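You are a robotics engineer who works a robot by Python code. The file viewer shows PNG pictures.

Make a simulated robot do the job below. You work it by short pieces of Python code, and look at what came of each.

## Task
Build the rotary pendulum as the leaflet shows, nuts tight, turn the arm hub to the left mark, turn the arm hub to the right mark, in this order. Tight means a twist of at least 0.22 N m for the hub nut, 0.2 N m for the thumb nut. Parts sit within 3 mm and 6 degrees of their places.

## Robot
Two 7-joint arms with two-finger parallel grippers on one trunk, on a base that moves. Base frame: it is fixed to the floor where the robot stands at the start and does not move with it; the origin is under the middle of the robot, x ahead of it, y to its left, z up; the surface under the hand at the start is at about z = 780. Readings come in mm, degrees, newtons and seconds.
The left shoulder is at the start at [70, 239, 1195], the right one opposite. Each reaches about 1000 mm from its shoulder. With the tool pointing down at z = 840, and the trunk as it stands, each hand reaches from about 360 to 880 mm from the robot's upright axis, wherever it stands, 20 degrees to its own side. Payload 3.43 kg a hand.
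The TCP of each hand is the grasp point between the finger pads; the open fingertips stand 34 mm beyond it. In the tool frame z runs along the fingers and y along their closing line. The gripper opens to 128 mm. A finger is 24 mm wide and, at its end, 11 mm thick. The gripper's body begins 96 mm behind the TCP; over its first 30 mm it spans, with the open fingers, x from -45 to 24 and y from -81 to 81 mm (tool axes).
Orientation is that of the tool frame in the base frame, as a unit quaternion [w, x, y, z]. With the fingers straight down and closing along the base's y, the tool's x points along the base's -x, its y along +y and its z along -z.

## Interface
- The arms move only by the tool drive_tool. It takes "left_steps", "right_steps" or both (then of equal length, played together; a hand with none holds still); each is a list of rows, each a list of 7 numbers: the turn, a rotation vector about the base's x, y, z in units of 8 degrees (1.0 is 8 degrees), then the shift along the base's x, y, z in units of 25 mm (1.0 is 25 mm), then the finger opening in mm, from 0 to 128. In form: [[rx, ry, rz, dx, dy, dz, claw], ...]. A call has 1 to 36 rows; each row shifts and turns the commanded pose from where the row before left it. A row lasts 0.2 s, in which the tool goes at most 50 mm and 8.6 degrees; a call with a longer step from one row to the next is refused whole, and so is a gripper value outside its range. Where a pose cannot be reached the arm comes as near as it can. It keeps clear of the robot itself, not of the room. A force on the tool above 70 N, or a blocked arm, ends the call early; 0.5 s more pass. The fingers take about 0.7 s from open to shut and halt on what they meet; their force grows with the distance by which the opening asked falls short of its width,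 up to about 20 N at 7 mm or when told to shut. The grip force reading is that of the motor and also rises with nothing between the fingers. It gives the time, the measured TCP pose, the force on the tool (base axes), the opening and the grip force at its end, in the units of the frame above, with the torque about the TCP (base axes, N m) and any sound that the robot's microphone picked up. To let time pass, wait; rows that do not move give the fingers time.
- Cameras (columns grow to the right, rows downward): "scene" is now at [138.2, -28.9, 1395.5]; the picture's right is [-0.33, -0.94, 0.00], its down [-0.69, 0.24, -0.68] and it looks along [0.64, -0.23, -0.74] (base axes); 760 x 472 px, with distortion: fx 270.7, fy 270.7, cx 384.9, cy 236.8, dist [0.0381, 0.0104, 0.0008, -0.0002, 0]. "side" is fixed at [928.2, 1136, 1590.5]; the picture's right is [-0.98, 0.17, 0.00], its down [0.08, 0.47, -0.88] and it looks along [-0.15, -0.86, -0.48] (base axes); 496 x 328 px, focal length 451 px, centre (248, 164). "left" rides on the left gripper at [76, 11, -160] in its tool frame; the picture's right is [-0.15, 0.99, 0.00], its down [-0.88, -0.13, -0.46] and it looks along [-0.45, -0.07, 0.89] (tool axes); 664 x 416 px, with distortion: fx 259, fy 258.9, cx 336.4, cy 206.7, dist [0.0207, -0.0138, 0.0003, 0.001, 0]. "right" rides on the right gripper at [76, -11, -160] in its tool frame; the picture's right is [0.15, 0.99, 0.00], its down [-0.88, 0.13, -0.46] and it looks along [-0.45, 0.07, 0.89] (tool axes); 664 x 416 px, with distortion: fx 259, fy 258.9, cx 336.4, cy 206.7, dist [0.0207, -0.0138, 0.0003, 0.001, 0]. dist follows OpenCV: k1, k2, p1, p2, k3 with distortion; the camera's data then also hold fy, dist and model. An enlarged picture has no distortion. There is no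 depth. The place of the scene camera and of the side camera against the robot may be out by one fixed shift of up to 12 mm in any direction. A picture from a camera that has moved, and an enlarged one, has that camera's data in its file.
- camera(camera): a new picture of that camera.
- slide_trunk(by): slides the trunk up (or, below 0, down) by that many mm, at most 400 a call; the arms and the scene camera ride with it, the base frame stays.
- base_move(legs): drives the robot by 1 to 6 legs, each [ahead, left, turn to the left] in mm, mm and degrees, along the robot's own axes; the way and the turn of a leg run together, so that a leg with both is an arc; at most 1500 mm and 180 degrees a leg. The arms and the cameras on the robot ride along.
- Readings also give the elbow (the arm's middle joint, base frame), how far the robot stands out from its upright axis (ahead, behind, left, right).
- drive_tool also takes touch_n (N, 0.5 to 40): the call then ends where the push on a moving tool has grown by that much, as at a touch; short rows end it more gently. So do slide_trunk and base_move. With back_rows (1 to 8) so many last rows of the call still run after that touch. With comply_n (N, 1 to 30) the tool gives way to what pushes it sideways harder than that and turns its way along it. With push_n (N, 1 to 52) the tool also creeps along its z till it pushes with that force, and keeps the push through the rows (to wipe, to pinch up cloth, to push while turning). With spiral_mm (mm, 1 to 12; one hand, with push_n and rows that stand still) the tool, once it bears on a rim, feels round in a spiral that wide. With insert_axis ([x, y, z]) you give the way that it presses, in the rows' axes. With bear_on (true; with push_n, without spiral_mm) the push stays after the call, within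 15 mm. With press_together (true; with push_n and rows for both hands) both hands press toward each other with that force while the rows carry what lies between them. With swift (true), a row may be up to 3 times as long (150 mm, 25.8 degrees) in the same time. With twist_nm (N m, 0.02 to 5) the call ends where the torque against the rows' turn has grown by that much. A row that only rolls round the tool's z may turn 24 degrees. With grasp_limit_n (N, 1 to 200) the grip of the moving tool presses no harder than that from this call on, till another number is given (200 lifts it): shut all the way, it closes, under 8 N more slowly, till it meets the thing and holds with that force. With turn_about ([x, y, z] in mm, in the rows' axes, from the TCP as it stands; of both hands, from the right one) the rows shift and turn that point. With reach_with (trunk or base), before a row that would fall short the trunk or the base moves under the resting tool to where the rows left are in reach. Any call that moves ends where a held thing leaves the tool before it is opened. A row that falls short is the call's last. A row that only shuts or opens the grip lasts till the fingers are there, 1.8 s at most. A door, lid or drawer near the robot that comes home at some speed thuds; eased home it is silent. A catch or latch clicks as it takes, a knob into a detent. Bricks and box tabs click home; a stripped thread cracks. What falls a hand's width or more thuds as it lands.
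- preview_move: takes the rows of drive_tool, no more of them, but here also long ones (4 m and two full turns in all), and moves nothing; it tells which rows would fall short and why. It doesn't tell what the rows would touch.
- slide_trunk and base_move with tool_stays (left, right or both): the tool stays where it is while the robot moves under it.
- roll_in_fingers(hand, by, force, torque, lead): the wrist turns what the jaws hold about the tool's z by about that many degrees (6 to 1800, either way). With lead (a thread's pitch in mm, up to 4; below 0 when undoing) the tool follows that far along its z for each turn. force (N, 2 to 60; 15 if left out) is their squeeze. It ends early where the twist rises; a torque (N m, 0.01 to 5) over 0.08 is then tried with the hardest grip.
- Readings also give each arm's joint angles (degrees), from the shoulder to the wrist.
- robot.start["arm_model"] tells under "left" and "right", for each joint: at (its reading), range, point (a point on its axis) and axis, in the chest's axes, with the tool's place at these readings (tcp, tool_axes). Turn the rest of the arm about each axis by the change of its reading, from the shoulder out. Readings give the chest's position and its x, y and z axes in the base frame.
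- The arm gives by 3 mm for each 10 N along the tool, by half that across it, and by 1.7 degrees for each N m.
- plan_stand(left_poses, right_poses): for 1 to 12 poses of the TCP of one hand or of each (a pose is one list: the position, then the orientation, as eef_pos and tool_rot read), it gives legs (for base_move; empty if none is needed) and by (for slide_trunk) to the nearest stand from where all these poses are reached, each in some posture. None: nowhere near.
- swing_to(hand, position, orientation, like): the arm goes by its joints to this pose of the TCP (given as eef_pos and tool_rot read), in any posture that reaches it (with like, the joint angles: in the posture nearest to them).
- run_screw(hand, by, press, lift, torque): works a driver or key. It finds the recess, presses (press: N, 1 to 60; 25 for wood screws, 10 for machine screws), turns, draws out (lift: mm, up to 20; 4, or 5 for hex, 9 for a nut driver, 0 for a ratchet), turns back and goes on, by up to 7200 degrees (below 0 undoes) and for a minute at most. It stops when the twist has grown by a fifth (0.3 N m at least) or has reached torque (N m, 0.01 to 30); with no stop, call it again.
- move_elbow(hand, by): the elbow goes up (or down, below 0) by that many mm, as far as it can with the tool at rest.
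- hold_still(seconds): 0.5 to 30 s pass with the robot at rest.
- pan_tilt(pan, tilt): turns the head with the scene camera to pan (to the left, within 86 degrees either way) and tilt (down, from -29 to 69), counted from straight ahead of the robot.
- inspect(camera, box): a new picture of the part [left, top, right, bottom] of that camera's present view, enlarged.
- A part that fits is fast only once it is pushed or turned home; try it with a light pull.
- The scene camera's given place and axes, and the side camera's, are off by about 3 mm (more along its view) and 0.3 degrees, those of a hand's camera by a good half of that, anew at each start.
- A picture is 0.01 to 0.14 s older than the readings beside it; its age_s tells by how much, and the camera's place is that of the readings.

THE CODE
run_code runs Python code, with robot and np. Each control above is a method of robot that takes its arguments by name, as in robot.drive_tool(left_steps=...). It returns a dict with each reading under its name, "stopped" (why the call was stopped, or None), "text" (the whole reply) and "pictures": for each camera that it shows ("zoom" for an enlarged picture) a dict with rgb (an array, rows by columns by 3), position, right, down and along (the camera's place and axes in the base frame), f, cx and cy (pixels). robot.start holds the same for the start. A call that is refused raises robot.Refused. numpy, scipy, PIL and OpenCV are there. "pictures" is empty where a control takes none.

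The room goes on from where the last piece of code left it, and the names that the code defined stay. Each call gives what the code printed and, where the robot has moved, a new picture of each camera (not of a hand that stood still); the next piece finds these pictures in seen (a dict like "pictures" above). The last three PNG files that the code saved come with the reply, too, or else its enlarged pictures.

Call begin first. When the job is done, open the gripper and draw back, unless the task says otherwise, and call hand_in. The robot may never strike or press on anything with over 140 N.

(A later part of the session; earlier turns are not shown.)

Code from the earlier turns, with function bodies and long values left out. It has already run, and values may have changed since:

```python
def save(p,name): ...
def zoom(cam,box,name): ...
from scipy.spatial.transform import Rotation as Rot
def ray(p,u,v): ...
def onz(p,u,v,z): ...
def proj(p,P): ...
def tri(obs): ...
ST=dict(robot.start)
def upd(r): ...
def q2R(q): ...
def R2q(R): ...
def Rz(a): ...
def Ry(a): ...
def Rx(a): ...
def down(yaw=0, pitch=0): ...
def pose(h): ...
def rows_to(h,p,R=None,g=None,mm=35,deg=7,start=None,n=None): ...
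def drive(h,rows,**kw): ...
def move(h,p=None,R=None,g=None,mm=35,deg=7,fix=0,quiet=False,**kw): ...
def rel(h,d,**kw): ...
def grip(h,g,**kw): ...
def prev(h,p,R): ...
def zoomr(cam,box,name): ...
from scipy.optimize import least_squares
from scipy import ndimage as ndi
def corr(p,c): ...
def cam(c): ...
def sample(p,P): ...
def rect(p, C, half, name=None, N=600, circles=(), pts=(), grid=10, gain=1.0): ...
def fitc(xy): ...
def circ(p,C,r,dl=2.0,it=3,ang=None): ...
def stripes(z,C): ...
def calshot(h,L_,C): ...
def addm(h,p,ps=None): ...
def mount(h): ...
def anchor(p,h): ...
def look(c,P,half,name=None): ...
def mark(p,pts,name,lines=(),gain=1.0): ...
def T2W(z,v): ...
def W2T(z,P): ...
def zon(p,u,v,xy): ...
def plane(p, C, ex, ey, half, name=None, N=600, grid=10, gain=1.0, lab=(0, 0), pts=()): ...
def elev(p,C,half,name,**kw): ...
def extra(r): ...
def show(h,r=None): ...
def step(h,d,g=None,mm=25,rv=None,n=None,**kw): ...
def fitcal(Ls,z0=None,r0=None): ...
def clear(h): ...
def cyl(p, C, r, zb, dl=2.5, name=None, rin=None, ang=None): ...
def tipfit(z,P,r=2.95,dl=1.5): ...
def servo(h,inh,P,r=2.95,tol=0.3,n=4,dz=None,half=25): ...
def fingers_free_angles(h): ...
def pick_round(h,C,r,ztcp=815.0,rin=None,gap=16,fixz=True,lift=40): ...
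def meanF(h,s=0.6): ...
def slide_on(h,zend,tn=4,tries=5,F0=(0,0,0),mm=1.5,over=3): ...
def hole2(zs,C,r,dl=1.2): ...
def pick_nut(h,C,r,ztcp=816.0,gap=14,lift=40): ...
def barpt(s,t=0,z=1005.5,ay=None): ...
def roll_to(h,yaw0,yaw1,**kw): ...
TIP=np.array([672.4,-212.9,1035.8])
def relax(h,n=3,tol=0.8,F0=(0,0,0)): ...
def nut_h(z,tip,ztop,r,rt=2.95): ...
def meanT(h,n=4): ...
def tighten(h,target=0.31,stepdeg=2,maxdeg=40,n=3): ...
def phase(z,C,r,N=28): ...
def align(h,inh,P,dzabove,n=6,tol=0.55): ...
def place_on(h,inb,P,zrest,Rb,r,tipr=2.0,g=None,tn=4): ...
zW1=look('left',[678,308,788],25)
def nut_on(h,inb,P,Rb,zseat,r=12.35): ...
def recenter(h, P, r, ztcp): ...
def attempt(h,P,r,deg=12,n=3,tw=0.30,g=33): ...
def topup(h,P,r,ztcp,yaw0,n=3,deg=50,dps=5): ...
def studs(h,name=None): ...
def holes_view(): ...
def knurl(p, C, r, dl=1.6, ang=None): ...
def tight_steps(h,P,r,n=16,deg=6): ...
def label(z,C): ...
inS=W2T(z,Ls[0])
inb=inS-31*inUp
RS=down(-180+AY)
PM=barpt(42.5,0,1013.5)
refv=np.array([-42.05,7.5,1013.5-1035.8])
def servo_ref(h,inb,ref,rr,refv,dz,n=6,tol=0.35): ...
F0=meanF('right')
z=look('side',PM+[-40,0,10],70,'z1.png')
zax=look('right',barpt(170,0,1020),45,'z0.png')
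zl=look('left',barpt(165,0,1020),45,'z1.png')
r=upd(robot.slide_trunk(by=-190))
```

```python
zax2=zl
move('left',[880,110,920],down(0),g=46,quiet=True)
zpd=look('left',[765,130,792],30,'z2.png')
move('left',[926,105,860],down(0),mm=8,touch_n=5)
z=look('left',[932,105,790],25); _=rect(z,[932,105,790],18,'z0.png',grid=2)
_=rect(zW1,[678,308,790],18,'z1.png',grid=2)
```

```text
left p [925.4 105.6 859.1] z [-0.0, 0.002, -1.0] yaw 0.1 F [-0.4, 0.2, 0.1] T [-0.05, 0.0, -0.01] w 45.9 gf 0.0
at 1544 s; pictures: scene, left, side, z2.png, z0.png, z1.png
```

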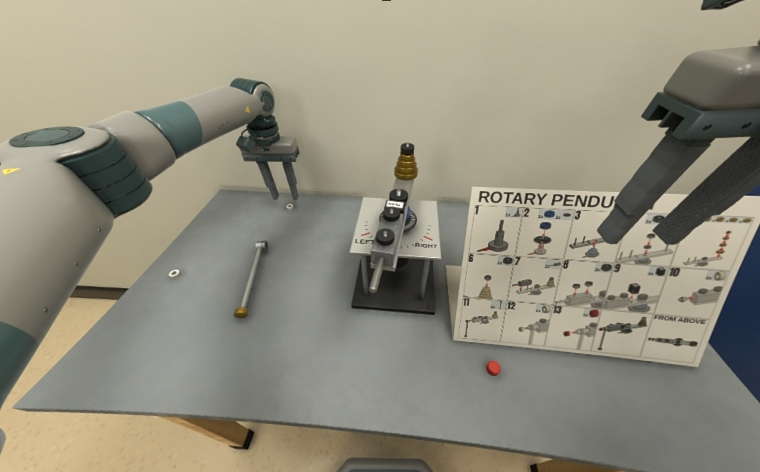

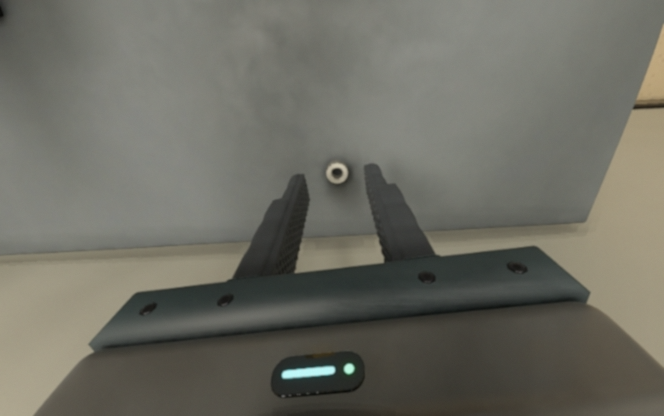

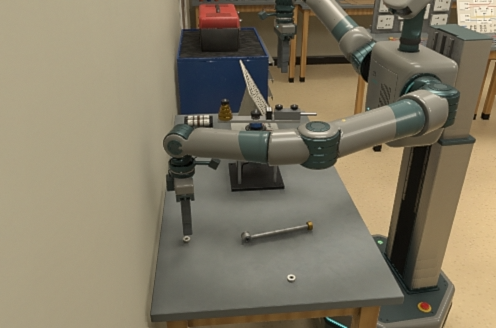

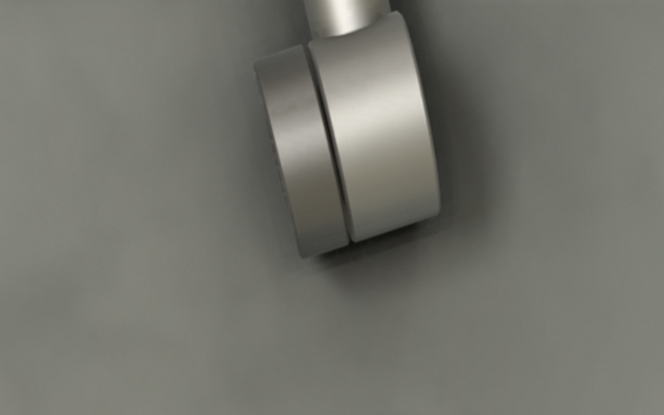

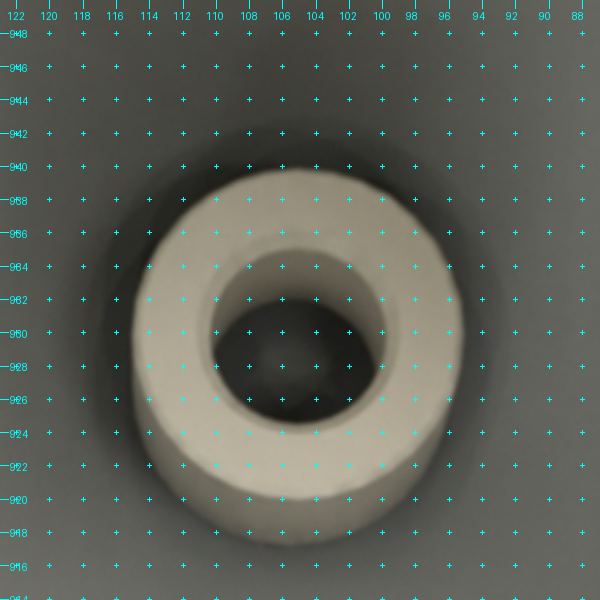

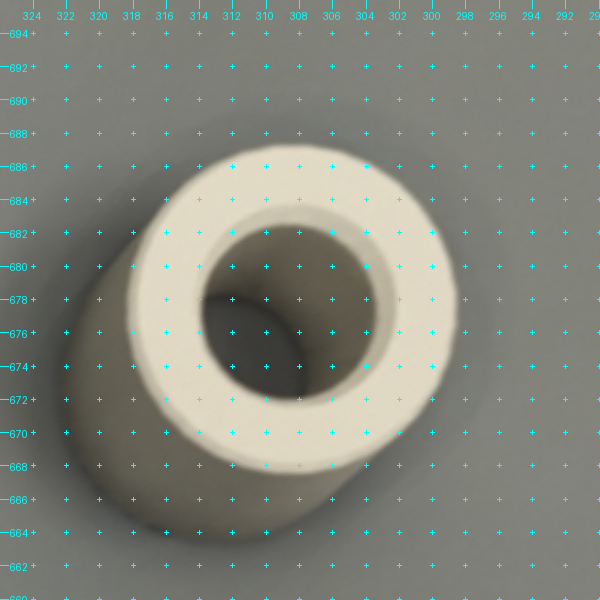

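```python
print(cyl(z,[929.9,105.1,789.5],9.9,780),cyl(zW1,[677.4,308.5,789.5],9.9,780))
inh=pick_round('left',[930.1,105.1,789.5],9.9,ztcp=815.3,gap=14)
AXY=-11.25; ax=np.array([np.cos(np.radians(AXY)),np.sin(np.radians(AXY)),0])  # inward along the axle
AT=np.array([476.0,-175.0,1019.5])
RH=down(180+AXY,-90); print(RH.apply([0,0,1]),RH.apply([1,0,0]))
poses=[[*map(float,AT-ax*k),*R2q(RH)] for k in (90,35,-25)]
print(robot.plan_stand(left_poses=poses)['text'])
print(robot.plan_stand(right_poses=poses)['text'])
```

```text
(array([930.32, 105.06, 788.9 ]), 9.94, 0.002) (array([677.38, 308.54, 790.1 ]), 9.86, 0.001)
  seen [930.14 105.06 789.5 ] 9.92 0.004 tcp [925.54 104.76 858.99]
  seen [930.42 104.85 789.5 ] 9.93 0.008 tcp [930.43 104.23 838.81]
  seen [930.97 104.7  789.5 ] 9.91 0.005 tcp [930.89 104.24 821.27]
left p [931.2 105.  816.7] z [-0.002, 0.002, -1.0] yaw -0.0 F [-0.1, 0.4, 1.0] T [-0.03, 0.01, 0.04] w 34.1 gf 0.0
left p [930.8 106.  814.8] z [-0.002, 0.002, -1.0] yaw -0.0 F [1.0, -0.2, 0.4] T [0.0, 0.03, 0.01] w 18.8 gf 19.9
  held [929.61 106.19 789.5 ] 9.87 0.042 inh [ 0.44  0.05 25.36]
[ 0.98 -0.2  -0.  ] [ 0. -0.  1.]
legs: []
by: 300.0
legs: []
by: 300.0
at 1549 s; pictures: scene, left, side, z0.png
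```

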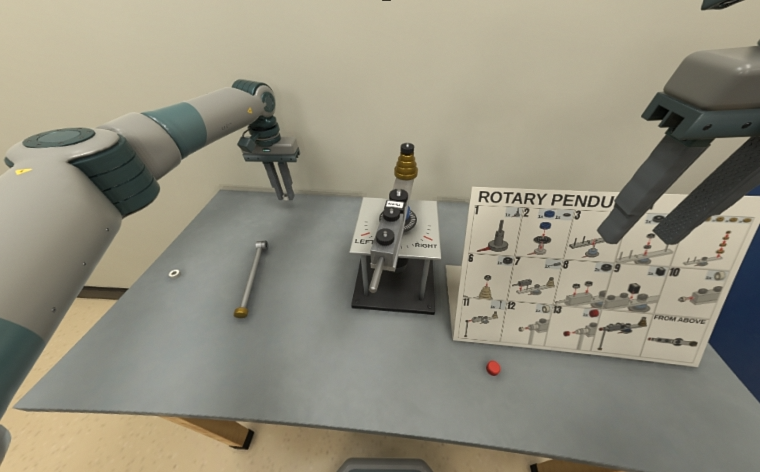

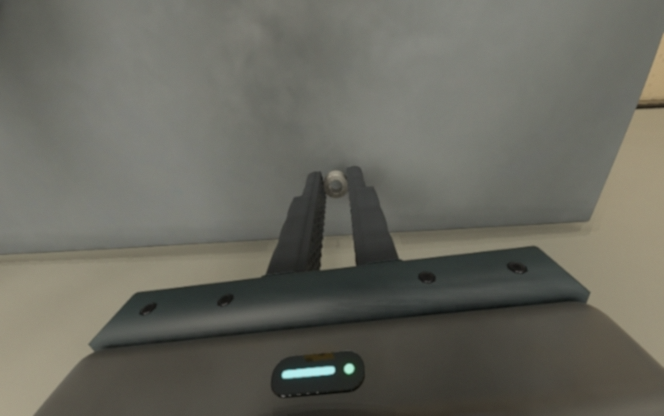

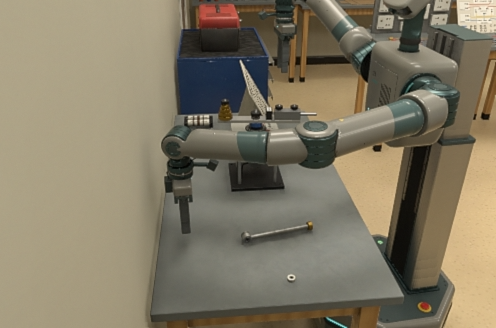

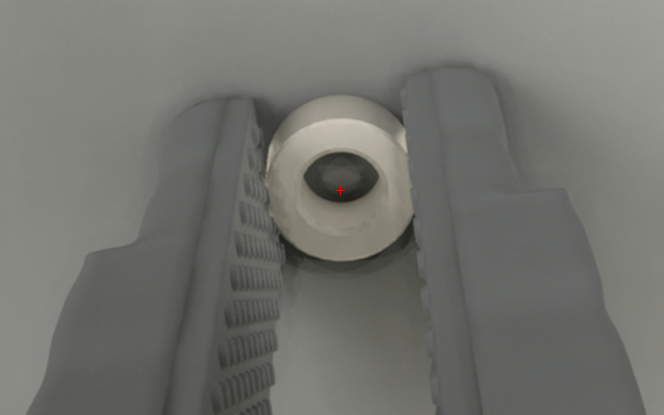

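```python
inW=inh.copy()
move('left',[800,110,950],down(0),quiet=True)
move('left',[620,130,1100],down(0),quiet=True)
r=upd(robot.slide_trunk(by=140))
upd(robot.pan_tilt(pan=85,tilt=50)); save(cam('scene'),'z0.png')
upd(robot.pan_tilt(pan=-85,tilt=50)); save(cam('scene'),'z1.png')
upd(robot.pan_tilt(pan=0,tilt=40))
```

```text
at 1562 s; pictures: scene, right, left, side, z0.png, z1.png
```

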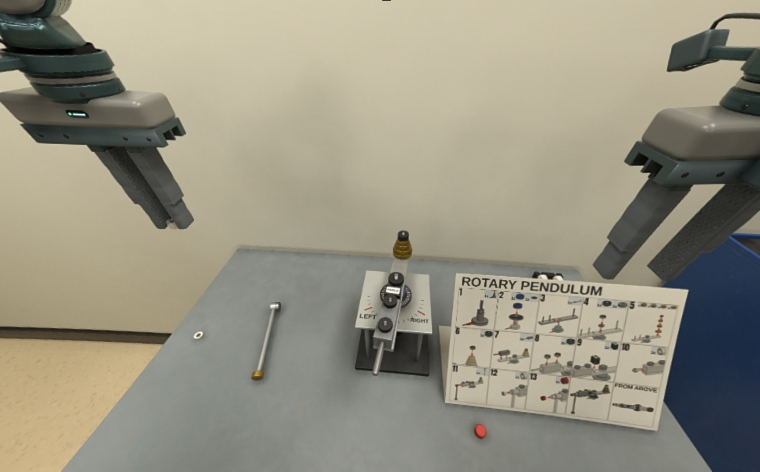

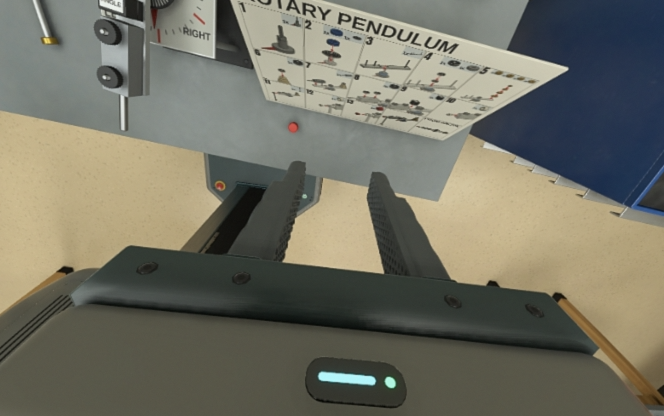

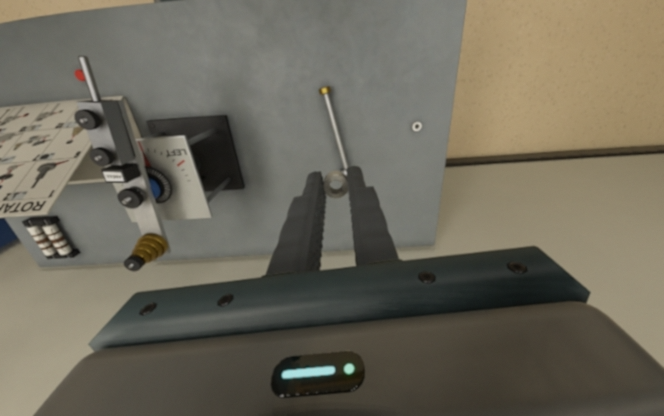

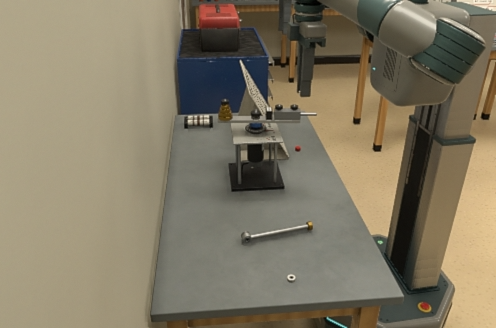

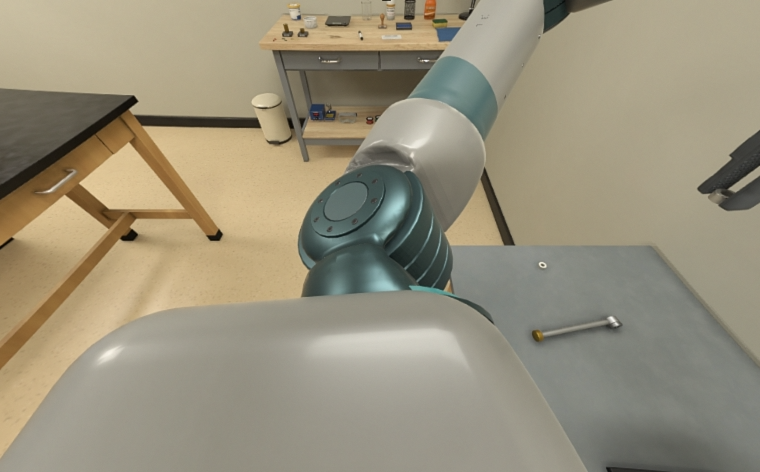

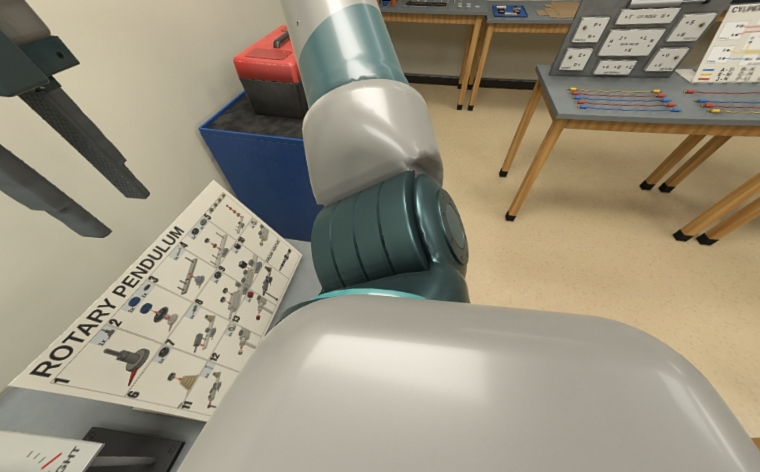

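```python
upd(robot.pan_tilt(pan=85,tilt=50)); p=cam('scene')
print(onz(p,215,239,0),onz(p,0,368,150), zon(p,135,98,onz(p,215,239,0)[:2]))
for zz in (850,900): print(onz(p,135,98,zz),onz(p,0,187,zz))
upd(robot.pan_tilt(pan=-85,tilt=50)); p=cam('scene'); print(onz(p,682,238,0),onz(p,510,219,0))
upd(robot.pan_tilt(pan=0,tilt=40)); print(ST['robot x, y, heading'],ST['stands out'],ST['chest position'])
```

```text
[-878.91 1195.7     0.  ] [-1388.77   416.14   150.  ] [-799.12 1253.64  897.91]
[-883.38 1369.67  850.  ] [-955.66  713.4   850.  ]
[-795.44 1248.58  900.  ] [-861.8   646.15  900.  ]
[-1691.29 -1660.83     0.  ] [ -617.89 -1747.2      0.  ]
[127.8, -188.1, -0.2] [545.0, 299.0, 656.0, 663.0] [131.0, -190.2, 1262.4]
at 1569 s; pictures: scene, side
```

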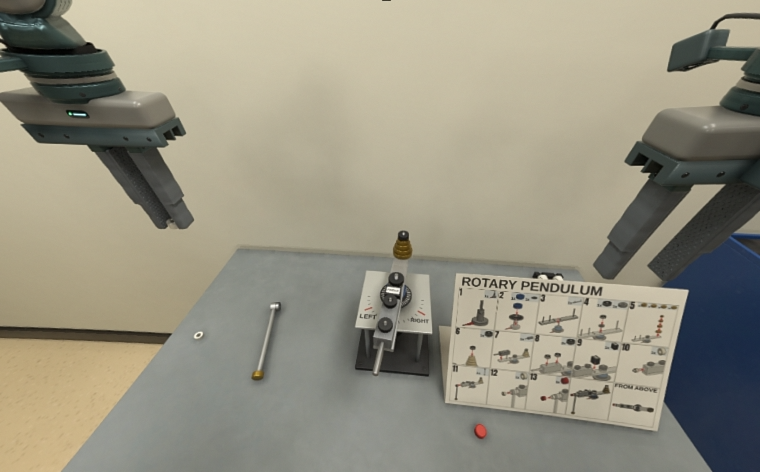

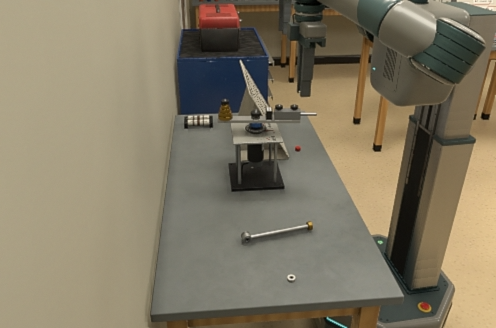

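```python
r=upd(robot.base_move(legs=[[-330,-60,0]])); extra(r); print(ST['robot x, y, heading']); show('left'); show('right')
move('left',[340,40,1100],down(0),quiet=True)
roll_to('left',0,169); show('left'); print(ST['left_joint angles'])
prev('left',[370,-60,1030],RH)
```

```text
[-205.7, -255.0, 0.2]
left p [ 286.8   67.4 1242.1] z [0.008, 0.002, -1.0] yaw 0.1 F [0.3, 0.4, -1.0] T [-0.03, -0.04, -0.01] w 18.8 gf 20.3
right p [ 186.  -544.2 1252.3] z [0.004, -0.002, -1.0] yaw 179.8 F [1.2, 0.5, -0.8] T [0.01, 0.0, 0.04] w 50.5 gf 0.0
left p [ 341.7   39.  1099.6] z [-0.002, 0.0, -1.0] yaw 168.7 F [-1.2, -0.2, 0.3] T [-0.01, 0.0, 0.01] w 18.8 gf 20.2
[106.2, 53.4, -99.7, 113.5, -80.0, 89.2, 48.0]
left hand would fall short: row 5, 6, 7 (row 5: joint 4, 5 at its end (1 is at the shoulder); short by 8.0 mm and 6.0 degrees; another posture of the arm reaches the last pose; with reach_with the robot looks for a place from which the rows are in reach)
at 1576 s; pictures: scene, right, left, side
```

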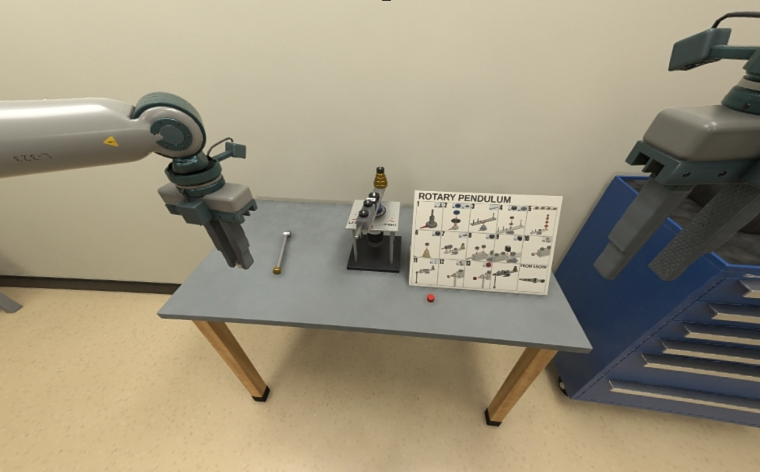

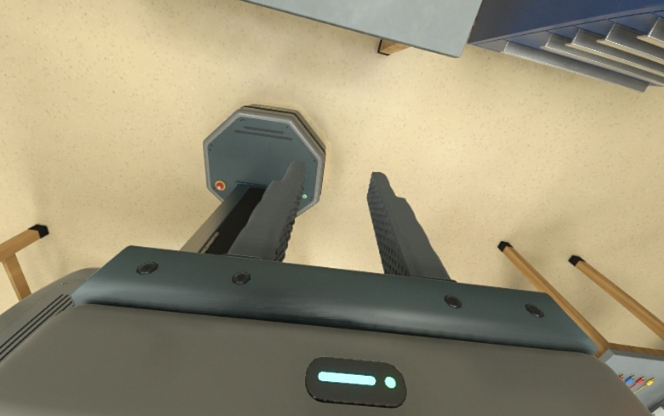

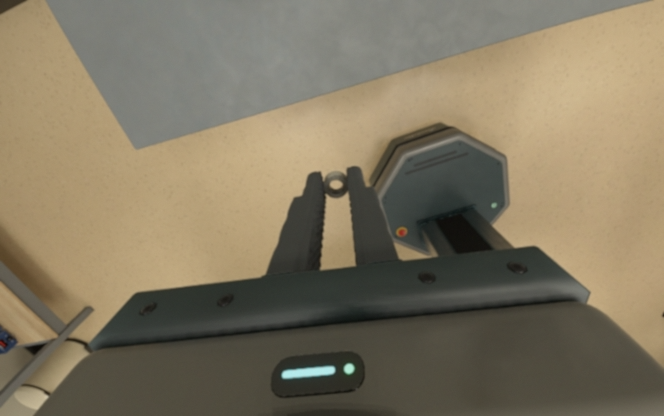

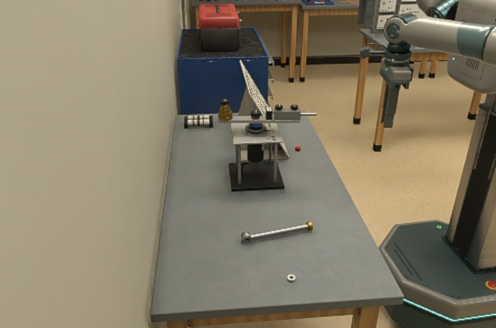

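```python
AM=robot.start['arm_model']
def fk(h,q,chest=None):
    m=AM[h]; R=np.eye(3); t=np.zeros(3); pts=[]
    for i in range(7):
        a=np.array(m['axis'][i]); a=a/np.linalg.norm(a); p=np.array(m['point'][i]); pts.append(R@p+t)
        Ri=Rot.from_rotvec(a*np.radians(q[i]-m['at'][i])).as_matrix()
        t=R@(p-Ri@p)+t; R=R@Ri
    P=R@np.array(m['tcp'])+t; Rt=R@np.array(m['tool_axes']).T
    c=np.array(ST['chest position']) if chest is None else np.array(chest,float); A=np.array(ST['chest axes']).T
    return A@P+c,Rot.from_matrix(A@Rt),[A@p+c for p in pts]
P_,R_,pts=fk('left',ST['left_joint angles']); print(P_,pose('left')[0],(R_*pose('left')[1].inv()).magnitude(),pts[3],ST['left_elbow'])
def ik(h,P,R,chest=None,n=25,seed=0,q0=None):
    rg=np.array(AM[h]['range']); mid=rg.mean(1); hw=(rg[:,1]-rg[:,0])/2; rs=np.random.RandomState(seed); sols=[]
    def res(q):
        p,r,_=fk(h,q,chest); return np.r_[(p-P),(r*R.inv()).as_rotvec(degrees=True)*3,0.8*((q-mid)/hw)**3]
    for k in range(n):
        s=least_squares(res,np.clip(q0,rg[:,0]+1,rg[:,1]-1) if (q0 is not None and k==0) else mid+hw*rs.uniform(-.8,.8,7),bounds=(rg[:,0],rg[:,1]),max_nfev=60)
        if np.linalg.norm(s.fun[:6])<1 and not any(np.abs(s.x-o).max()<12 for o in sols): sols.append(s.x)
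    for q in sorted(sols,key=lambda q:-np.min(hw-abs(q-mid))): print(np.round(q).tolist(),'margin %.0f'%np.min(hw-abs(q-mid)),'elbow',np.round(fk(h,q,chest)[2][3]))
    return sols
print(ST['chest position'])
for dz in (0,-150,-250):
    print('trunk',dz); ik('left',AT-ax*35,RH,np.array(ST['chest position'])+[0,0,dz],n=14)
```

```text
[ 337.51   39.55 1101.44] [ 341.7   39.  1099.6] 0.005739920413438632 [ 136.63  312.38 1335.7 ] [136.1, 312.3, 1336.4]
[-200.2, -251.6, 1261.8]
trunk 0
[48.0, 35.0, -82.0, 122.0, -36.0, -72.0, -93.0] margin 22 elbow [ 143.  209. 1021.]
[37.0, 33.0, -67.0, 122.0, -36.0, -64.0, -104.0] margin 22 elbow [101. 194. 968.]
[26.0, 27.0, -52.0, 122.0, -35.0, -57.0, -116.0] margin 22 elbow [ 55. 160. 917.]
[27.0, 28.0, -54.0, 122.0, 145.0, 58.0, 65.0] margin 19 elbow [ 60. 165. 923.]
[2.0, -16.0, -6.0, 122.0, 7.0, -38.0, 158.0] margin 7 elbow [ -84. -135.  854.]
trunk -150
[58.0, 34.0, -70.0, 133.0, -16.0, -81.0, -109.0] margin 11 elbow [186. 201. 923.]
[47.0, 29.0, -57.0, 133.0, -16.0, -77.0, -121.0] margin 11 elbow [162. 174. 863.]
[19.0, -16.0, -10.0, 133.0, -4.0, -64.0, 170.0] margin 2 elbow [  29. -135.  734.]
trunk -250
[75.0, 34.0, -71.0, 135.0, -1.0, -88.0, -106.0] margin 9 elbow [227. 202. 925.]
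[59.0, 27.0, -52.0, 135.0, -3.0, -87.0, -125.0] margin 9 elbow [215. 157. 829.]
[34.0, -18.0, -9.0, 135.0, -7.0, -81.0, 172.0] margin 0 elbow [ 121. -147.  694.]
at 1576 s; pictures: none, as the robot has not moved
```

```python
def trace(h,q0,q1,n=11):
    for s in np.linspace(0,1,n):
        q=np.array(q0)*(1-s)+np.array(q1)*s; p,r,pts=fk(h,q); print('%.1f'%s,'tcp',np.round(p),'z',np.round(r.apply([0,0,1]),2),'elbow',np.round(pts[3]))
Pst=np.array([400,60,1080.])
sols=ik('left',Pst,RH,n=3,q0=[48,35,-82,122,-36,-72,-93])
trace('left',ST['left_joint angles'],sols[0])
```

```text
[51.0, 72.0, -81.0, 133.0, -37.0, -53.0, -75.0] margin 11 elbow [  -4.  385. 1164.]
[34.0, 70.0, -60.0, 133.0, -33.0, -49.0, -83.0] margin 11 elbow [ -25.  380. 1126.]
[21.0, 66.0, -44.0, 133.0, -29.0, -45.0, -92.0] margin 11 elbow [ -43.  370. 1090.]
0.0 tcp [ 338.   40. 1101.] z [ 0. -0. -1.] elbow [ 137.  312. 1336.]
0.1 tcp [ 326.  -23. 1074.] z [-0.02 -0.29 -0.96] elbow [ 134.  320. 1302.]
0.2 tcp [ 317.  -78. 1068.] z [-0.02 -0.54 -0.84] elbow [ 128.  328. 1269.]
0.3 tcp [ 313. -120. 1076.] z [ 0.02 -0.75 -0.66] elbow [ 117.  335. 1239.]
0.4 tcp [ 318. -145. 1094.] z [ 0.1  -0.88 -0.46] elbow [ 102.  342. 1212.]
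0.5 tcp [ 332. -151. 1114.] z [ 0.24 -0.94 -0.26] elbow [  85.  349. 1188.]
0.6 tcp [ 353. -137. 1129.] z [ 0.4  -0.91 -0.09] elbow [  65.  356. 1168.]
0.7 tcp [ 375. -106. 1134.] z [ 0.59 -0.81  0.02] elbow [  44.  362. 1152.]
0.8 tcp [ 394.  -60. 1127.] z [ 0.76 -0.64  0.08] elbow [  21.  369. 1139.]
0.9 tcp [ 404.   -3. 1108.] z [ 0.9  -0.43  0.06] elbow [  -2.  374. 1131.]
1.0 tcp [ 400.   60. 1080.] z [ 0.98 -0.2   0.  ] elbow [ -25.  380. 1126.]
at 1576 s; pictures: none, as the robot has not moved
```

```python
Pst=np.array([390,-40,1070.])
sols=ik('left',Pst,RH,n=1,q0=[48,50,-82,128,-36,-65,-85])
r=upd(robot.swing_to(hand='left',position=list(map(float,Pst)),orientation=R2q(RH),like=list(map(float,sols[0])))); extra(r); show('left'); print(ST['left_joint angles'],ST['left_elbow'])
inW_b=inW+[0,0,9.5]
move('left',AT-ax*45-RH.apply(inW_b),RH,mm=15); print(ST['left_joint angles'],ST['left_elbow'])
z=look('left',AT,40,'z0.png')
zs=look('side',AT,50,'z1.png')
```

```text
[37.0, 55.0, -66.0, 137.0, -32.0, -63.0, -96.0] margin 7 elbow [  39.  322. 1056.]
Traceback (most recent call last):
  File "code118", line 4, in <module>
    r=upd(robot.swing_to(hand='left',position=list(map(float,Pst)),orientation=R2q(RH),like=list(map(float,sols[0])))); extra(r); show('left'); print(ST['left_joint angles'],ST['left_elbow'])
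          ~~~~~~~~~~~~~~^^^^^^^^^^^^^^^^^^^^^^^^^^^^^^^^^^^^^^^^^^^^^^^^^^^^^^^^^^^^^^^^^^^^^^^^^^^^^^^^^^^^^^^^^^^^^
Refused: it found no way there; nothing moved
at 1576 s; pictures: scene, side
```

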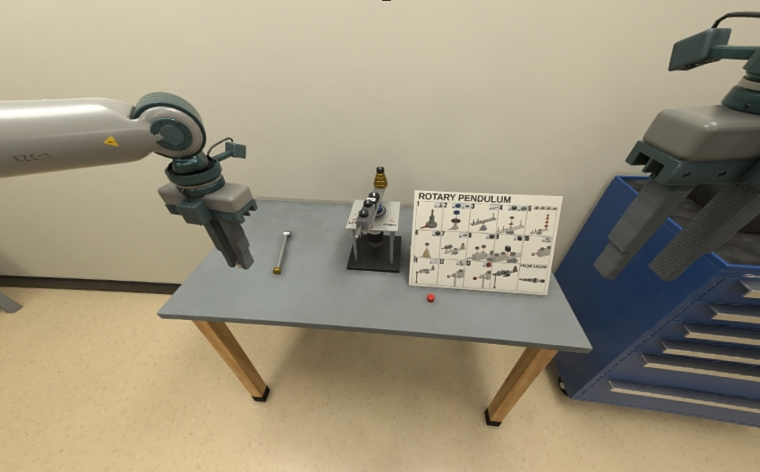

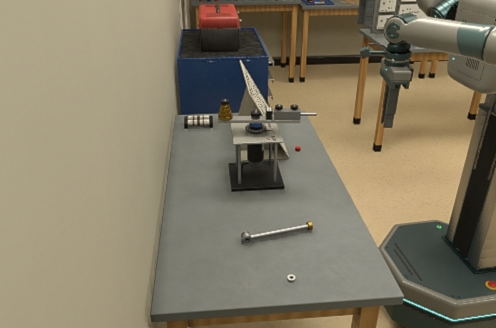

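```python
def follow(h,q1,s1,n=10):
    q0=np.array(ST[h+'_joint angles']); rows=[]; p0,r0,_=fk(h,q0)
    for s in np.linspace(0,s1,n+1)[1:]:
        p,r,_=fk(h,q0*(1-s)+np.array(q1)*s); rows+=rows_to(h,p,r,start=(p0,r0),mm=25,deg=5); p0,r0=p,r
    return rows
qH=sols[0].copy()
rows=follow('left',qH,0.42); print(len(rows),robot.preview_move(left_steps=rows[:36])['text'])
drive('left',rows); show('left'); print(ST['left_joint angles'],ST['left_elbow'])
trace('left',ST['left_joint angles'],qH,6)
```

```text
21 every row is in reach
left p [ 305.4 -208.5 1110.4] z [0.06, -0.937, -0.345] yaw 105.2 F [0.0, 0.1, 0.1] T [0.0, 0.01, -0.02] w 18.8 gf 20.3
[71.4, 53.6, -78.1, 123.2, -64.5, 29.3, -8.7] [130.4, 310.6, 1180.5]
0.0 tcp [ 302. -209. 1113.] z [ 0.06 -0.94 -0.34] elbow [ 132.  312. 1181.]
0.2 tcp [ 315. -221. 1146.] z [ 0.21 -0.97 -0.07] elbow [ 119.  314. 1152.]
0.4 tcp [ 341. -205. 1165.] z [ 0.42 -0.9   0.13] elbow [ 103.  316. 1125.]
0.6 tcp [ 371. -164. 1159.] z [ 0.66 -0.72  0.21] elbow [  84.  317. 1100.]
0.8 tcp [ 391. -107. 1127.] z [ 0.87 -0.47  0.16] elbow [  62.  319. 1077.]
1.0 tcp [ 389.  -41. 1071.] z [ 0.98 -0.2  -0.  ] elbow [  38.  321. 1057.]
at 1581 s; pictures: scene, left, side
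```

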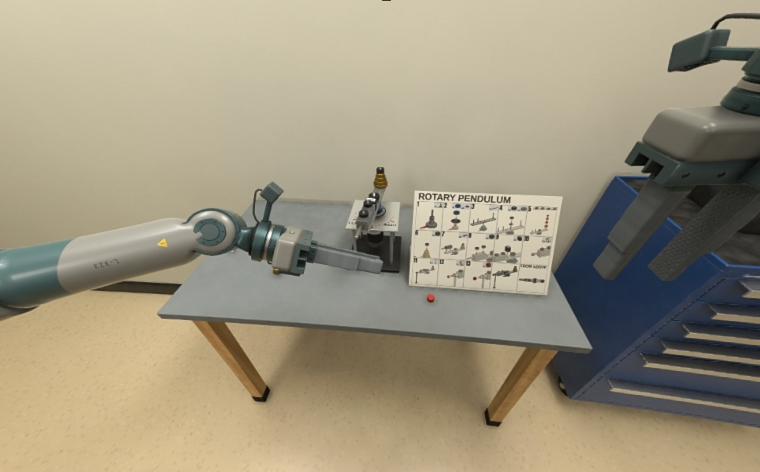

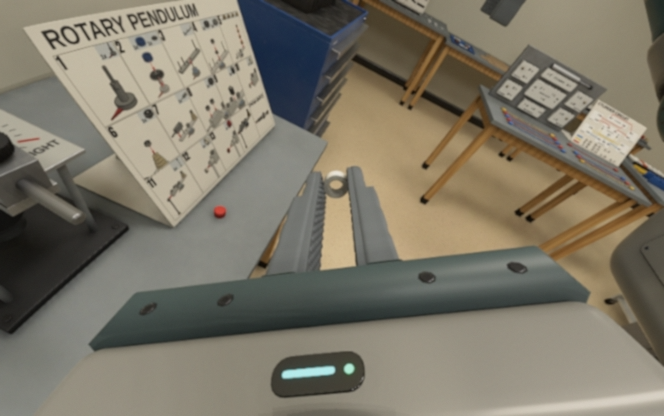

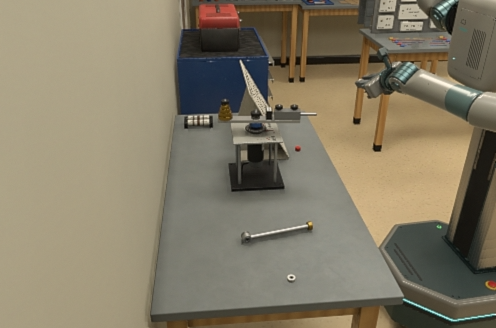

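```python
Pst=np.array([385,-120,1070.])
sols=ik('left',Pst,RH,n=1,q0=[48,40,-82,128,-36,-65,-85])
r=upd(robot.swing_to(hand='left',position=list(map(float,Pst)),orientation=R2q(RH),like=list(map(float,sols[0])))); extra(r); show('left'); print(ST['left_joint angles'],ST['left_elbow'])
inW_b=inW+[0,0,9.5]
move('left',AT-ax*45-RH.apply(inW_b),RH,mm=15); print(ST['left_joint angles'],ST['left_elbow'])
z=look('left',AT,40,'z0.png')
zs=look('side',AT,50,'z1.png')
```

```text
[35.0, 41.0, -64.0, 137.0, -32.0, -70.0, -108.0] margin 7 elbow [ 74. 245. 992.]
left p [ 384.5 -120.6 1069.5] z [0.98, -0.197, -0.003] yaw 168.6 F [-0.2, -0.3, -0.2] T [0.01, 0.04, 0.03] w 18.8 gf 19.7
[63.5, 44.2, -98.7, 137.7, -33.3, -84.8, -86.7] [158.3, 264.0, 1112.4]
left p [ 397.5 -158.3 1019. ] z [0.981, -0.194, -0.001] yaw 168.8 F [-0.5, -0.3, 0.3] T [-0.02, -0.01, 0.0] w 18.8 gf 20.1
[59.4, 37.4, -100.4, 129.2, -38.0, -84.9, -83.8] [172.9, 221.4, 1076.0]
at 1587 s; pictures: scene, left, side, z0.png, z1.png
```

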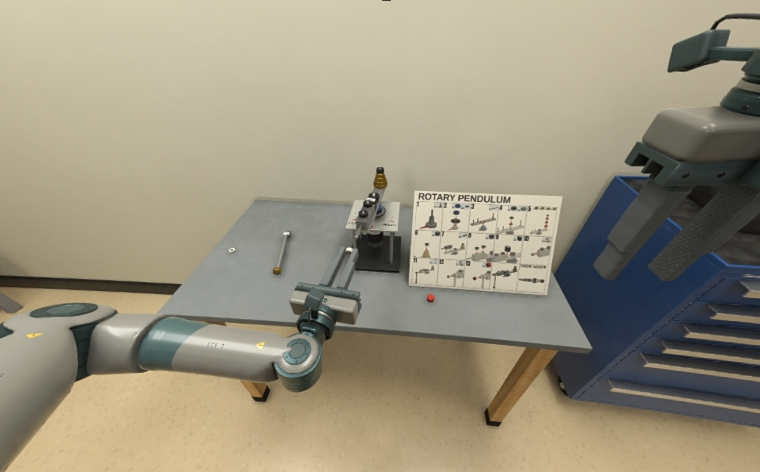

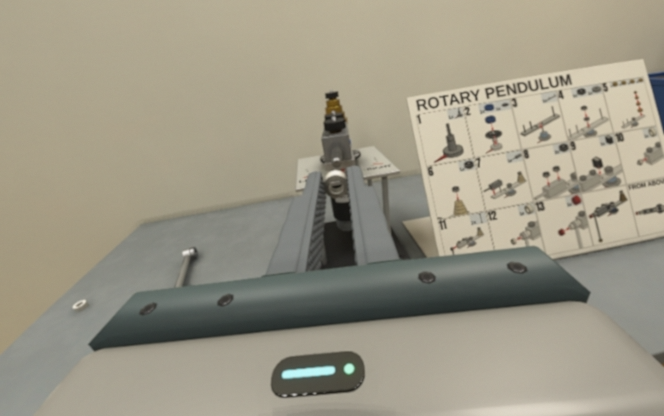

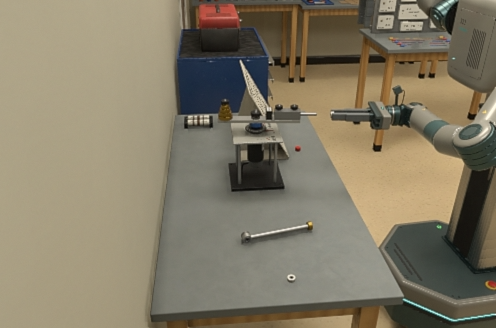

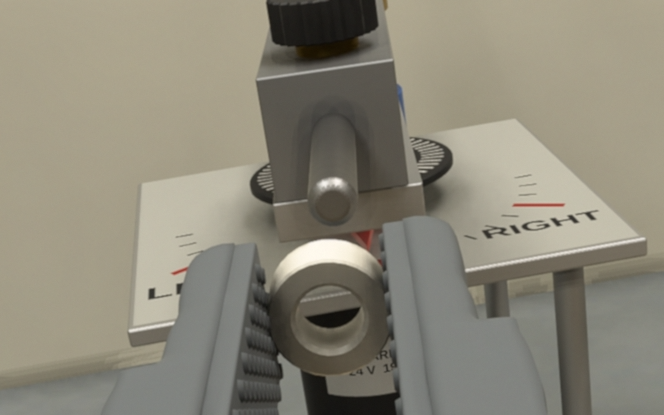

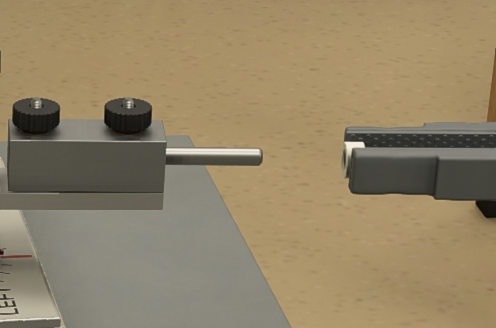

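```python
ey=np.array([0,0,1.]); ex=np.cross(ax,ey)   # picture right, seen from the robot
X,e=tri([(z,333,205),(zax2,290,64),(zax,301,322)]); print(X,e)
def circ3(p,C,r,dl=1.0,it=3,e1=None,e2=None,ang=None):
    e1=ex if e1 is None else e1; e2=ey if e2 is None else e2
    C=np.array(C,float); a=np.radians(np.arange(0,360,4) if ang is None else ang); U2=np.stack([np.cos(a),np.sin(a)],1); U=U2[:,:1]*e1+U2[:,1:]*e2
    for k in range(it):
        t=np.arange(-dl,dl,0.05); im=sample(p,C+U[:,None,:]*(r+t)[None,:,None])
        g=np.linalg.norm(ndi.gaussian_filter1d(im,3,axis=1,order=1),axis=2)
        x,e=fitc(U2*(r+t[g.argmax(1)])[:,None]); C=C+x[0]*e1+x[1]*e2; r=x[2]; dl=max(dl*0.55,0.5)
    return C,round(float(r),2),round(float(e),3)
z=look('left',X-[0,0,6],22)
_=plane(z,X,ex,ey,12,'z0.png',grid=2)
Cw=T2W(z,inW); c=circ3(z,Cw,9.9,1.2); print(c,W2T(z,c[0]),inW)
_=plane(z,Cw,ex,ey,14,'z1.png',grid=2)
```

```text
[ 477.79 -175.35 1019.89] [0.35, 0.85, 0.85]
(array([ 422.5 , -163.58, 1018.98]), 9.61, 0.052) [ 0.25  0.03 25.36] [ 0.44  0.05 25.36]
at 1587 s; pictures: z0.png, z1.png
```

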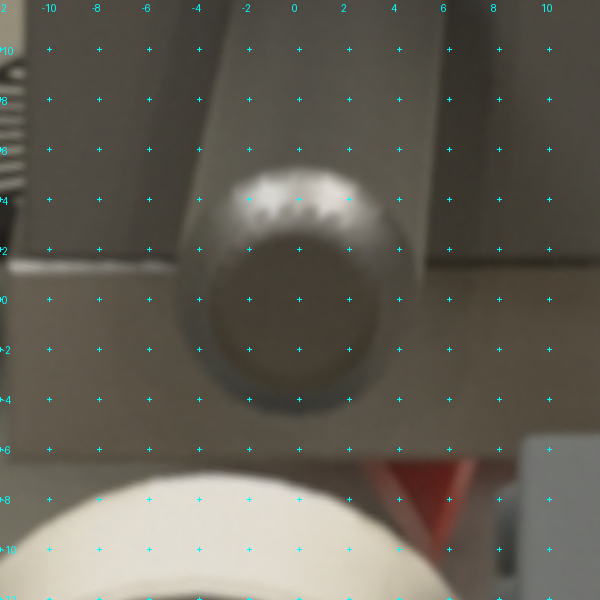

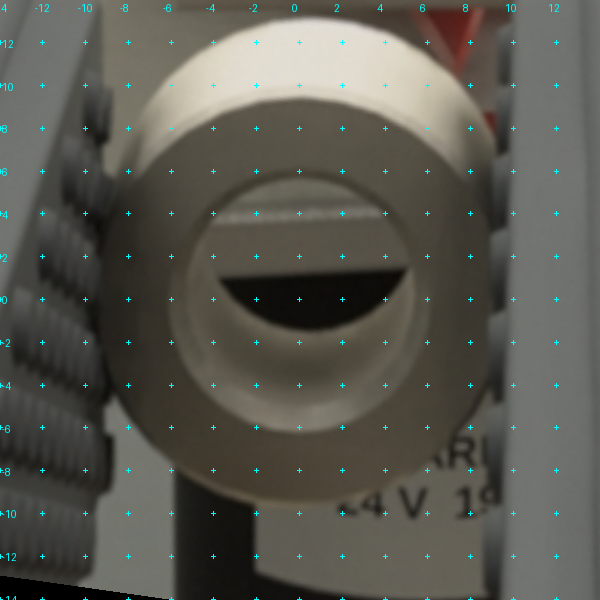

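```python
AT=np.array([477.1,-175.2,1019.8])
def alignH(h,inb,gap,n=6,tol=0.6):
    for i in range(n):
        z=look(h,AT,30); H=T2W(z,inb); d=AT-ax*gap-H; lat=d-ax*(d@ax)
        print('  align along %.1f side %.2f up %.2f'%(d@ax,d@ex,d[2]))
        if np.linalg.norm(lat)<tol and abs(d@ax)<1.5: break
        step(h,d*(0.9 if np.linalg.norm(d)>3 else 0.55),mm=3 if np.linalg.norm(d)<15 else 6)
    return z
def slideH(h,inb,depth,tn=3,tries=6,F0=(0,0,0),over=3,mm=1.5,tol=1.5):
    for i in range(tries):
        p,R=pose(h); s=(p+R.apply(inb)-AT)@ax
        r=step(h,ax*(depth+over-s),mm=mm if depth-s<50 else 1.8,touch_n=tn)
        F=meanF(h)-F0; p,R=pose(h); H=p+R.apply(inb)-AT; s=H@ax
        print('  depth %.1f side %.1f up %.1f'%(s,H@ex,H[2]),'F along %.1f side %.1f up %.1f'%(F@ax,F@ex,F[2]))
        if s>depth-tol: return True
        lat=F-ax*(F@ax); n_=np.linalg.norm(lat)
        if n_>0.5: step(h,lat/n_*min(0.35+0.15*n_,1.0))
        else: tn+=1.5
    return False
z=alignH('left',inW_b,4); save(z,'z0.png')
ok=slideH('left',inW_b,55); print(ok)
z=look('left',AT+ax*45,30,'z1.png')
zs=look('side',AT+ax*30,50,'z2.png')
```

```text
align along 42.3 side 0.72 up 0.65
  align along 3.7 side -0.81 up 0.59
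  align along -0.1 side -0.02 up -0.86
  align along -0.1 side 0.01 up -0.95
  align along 1.0 side 0.33 up -0.57
  align along 1.2 side 0.35 up -0.46
   >> stopped in row 18 (left hand): the force on the tool changed by as much as was asked; the commanded pose now lies on the row's line, as far along as the tool got
  depth 25.0 side -0.6 up 0.3 F along 0.8 side 0.6 up 2.5
   >> stopped in row 22 (left hand): the force on the tool changed by as much as was asked; the commanded pose now lies on the row's line, as far along as the tool got
  depth 52.6 side 0.3 up 1.4 F along -0.3 side 0.2 up 0.5
   >> stopped in row 3 (left hand): the force on the tool changed by as much as was asked; the commanded pose now lies on the row's line, as far along as the tool got
  depth 52.6 side 0.2 up 1.4 F along -0.4 side -0.0 up 0.1
   >> stopped in row 4 (left hand): the force on the tool changed by as much as was asked; the commanded pose now lies on the row's line, as far along as the tool got
  depth 52.7 side 0.4 up 1.8 F along -0.7 side 0.2 up 0.1
   >> stopped in row 4 (left hand): the force on the tool changed by as much as was asked; the commanded pose now lies on the row's line, as far along as the tool got
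  depth 52.8 side 0.5 up 1.8 F along -1.0 side 0.1 up 0.0
   >> stopped in row 4 (left hand): the force on the tool changed by as much as was asked; the commanded pose now lies on the row's line, as far along as the tool got
  depth 52.9 side 0.2 up 1.8 F along -3.2 side -0.3 up 0.2
False
at 1609 s; pictures: scene, left, side, z0.png, z1.png, z2.png
```

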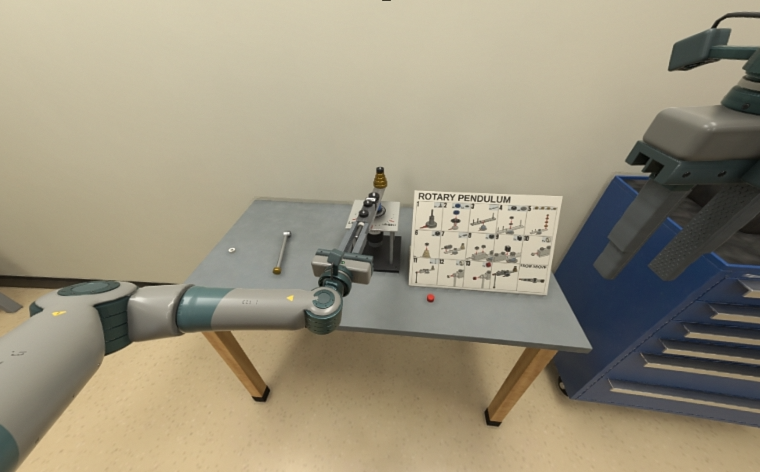

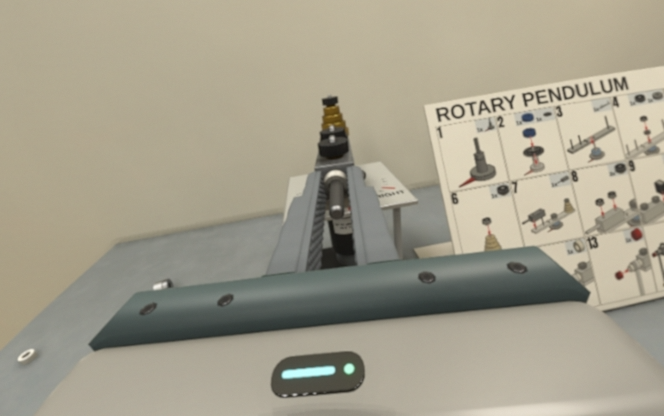

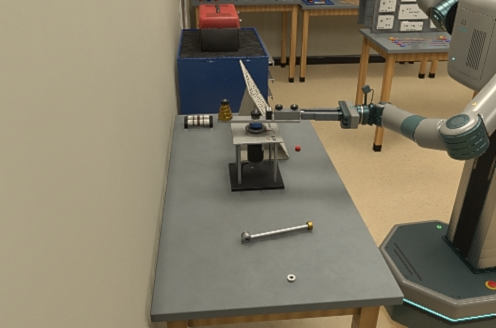

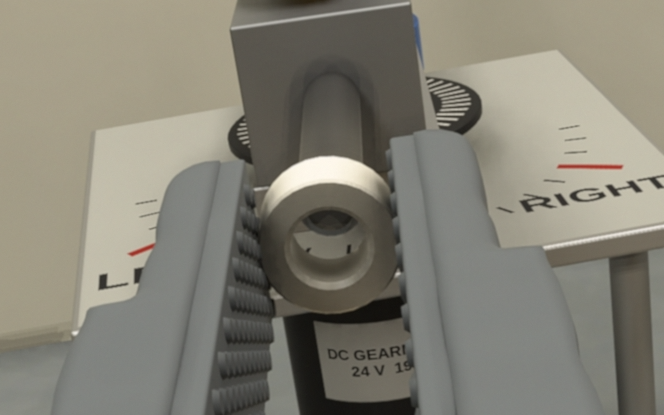

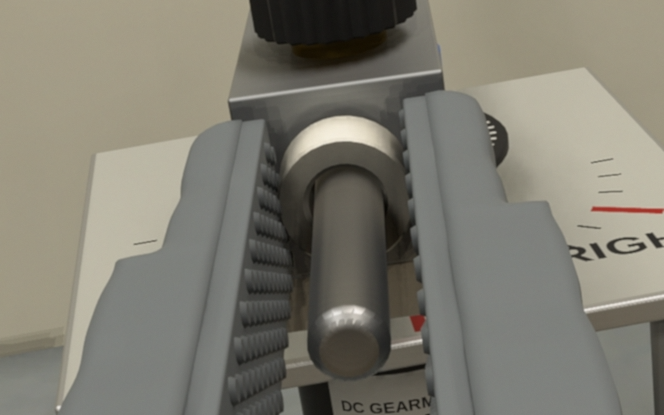

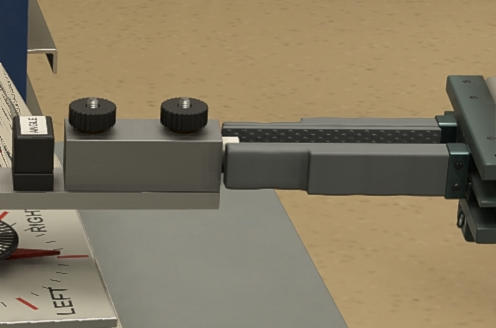

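```python
grip('left',34); step('left',-ax*30,mm=5); step('left',-ax*70,mm=12)
z=look('left',AT+ax*25,35,'z0.png')
zs=look('side',AT+ax*30,40,'z1.png')
# pendulum poses
Rpk=down(185); 
Rin=Rot.from_matrix(np.stack([ey,np.cross(ex,ey),ex],1)); print(Rin.apply([0,0,1]),Rin.apply([0,1,0]))
for base in ([0,-150],[60,-100]):
    ch=np.array([base[0]+4,base[1],1195.])
    print('base',base); ik('left',np.array([670,122,818.]),Rpk,ch,n=6)
    print(' insert'); ik('left',AT+[0,0,-90]-ex*28,Rin,ch,n=8)
```

```text
left p [ 493.7 -178.4 1019.9] z [0.98, -0.197, 0.005] yaw 168.6 F [0.1, 0.3, 0.0] T [-0.02, 0.01, 0.01] w 33.5 gf 0.0
[-0.2  -0.98 -0.  ] [-0.98  0.2  -0.  ]
base [0, -150]
[79.0, 39.0, -94.0, 83.0, 83.0, -78.0, -130.0] margin 37 elbow [ 416.  333. 1126.]
[75.0, 39.0, -88.0, 83.0, -100.0, 82.0, 50.0] margin 33 elbow [ 412.  334. 1108.]
[51.0, -23.0, 43.0, 83.0, -49.0, -110.0, 147.0] margin 0 elbow [398. -57. 962.]
 insert
[43.0, 40.0, -65.0, 103.0, -35.0, 46.0, -91.0] margin 41 elbow [315. 345. 952.]
[33.0, 36.0, -50.0, 103.0, -48.0, 53.0, -80.0] margin 41 elbow [287. 319. 904.]
[23.0, 25.0, -30.0, 103.0, 116.0, -68.0, 111.0] margin 41 elbow [250. 255. 843.]
[85.0, 36.0, -129.0, 103.0, -145.0, -46.0, 30.0] margin 18 elbow [ 427.  322. 1147.]
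base [60, -100]
[79.0, 40.0, -95.0, 97.0, 80.0, -79.0, -116.0] margin 36 elbow [ 473.  388. 1125.]
[74.0, 40.0, -88.0, 97.0, -103.0, 83.0, 63.0] margin 32 elbow [ 467.  388. 1102.]
[58.0, 37.0, -64.0, 97.0, 66.0, -98.0, -122.0] margin 17 elbow [ 445.  372. 1019.]
 insert
[36.0, 37.0, -62.0, 113.0, -49.0, 39.0, -80.0] margin 31 elbow [354. 373. 913.]
[28.0, 32.0, -49.0, 113.0, -61.0, 47.0, -71.0] margin 31 elbow [322. 346. 872.]
[32.0, 35.0, -56.0, 113.0, 125.0, -42.0, 105.0] margin 31 elbow [339. 362. 894.]
[21.0, 26.0, -38.0, 113.0, 111.0, -57.0, 115.0] margin 31 elbow [293. 308. 836.]
[82.0, 34.0, -126.0, 113.0, -137.0, -35.0, 18.0] margin 21 elbow [ 493.  357. 1126.]
at 1613 s; pictures: scene, left, side, z0.png, z1.png
```

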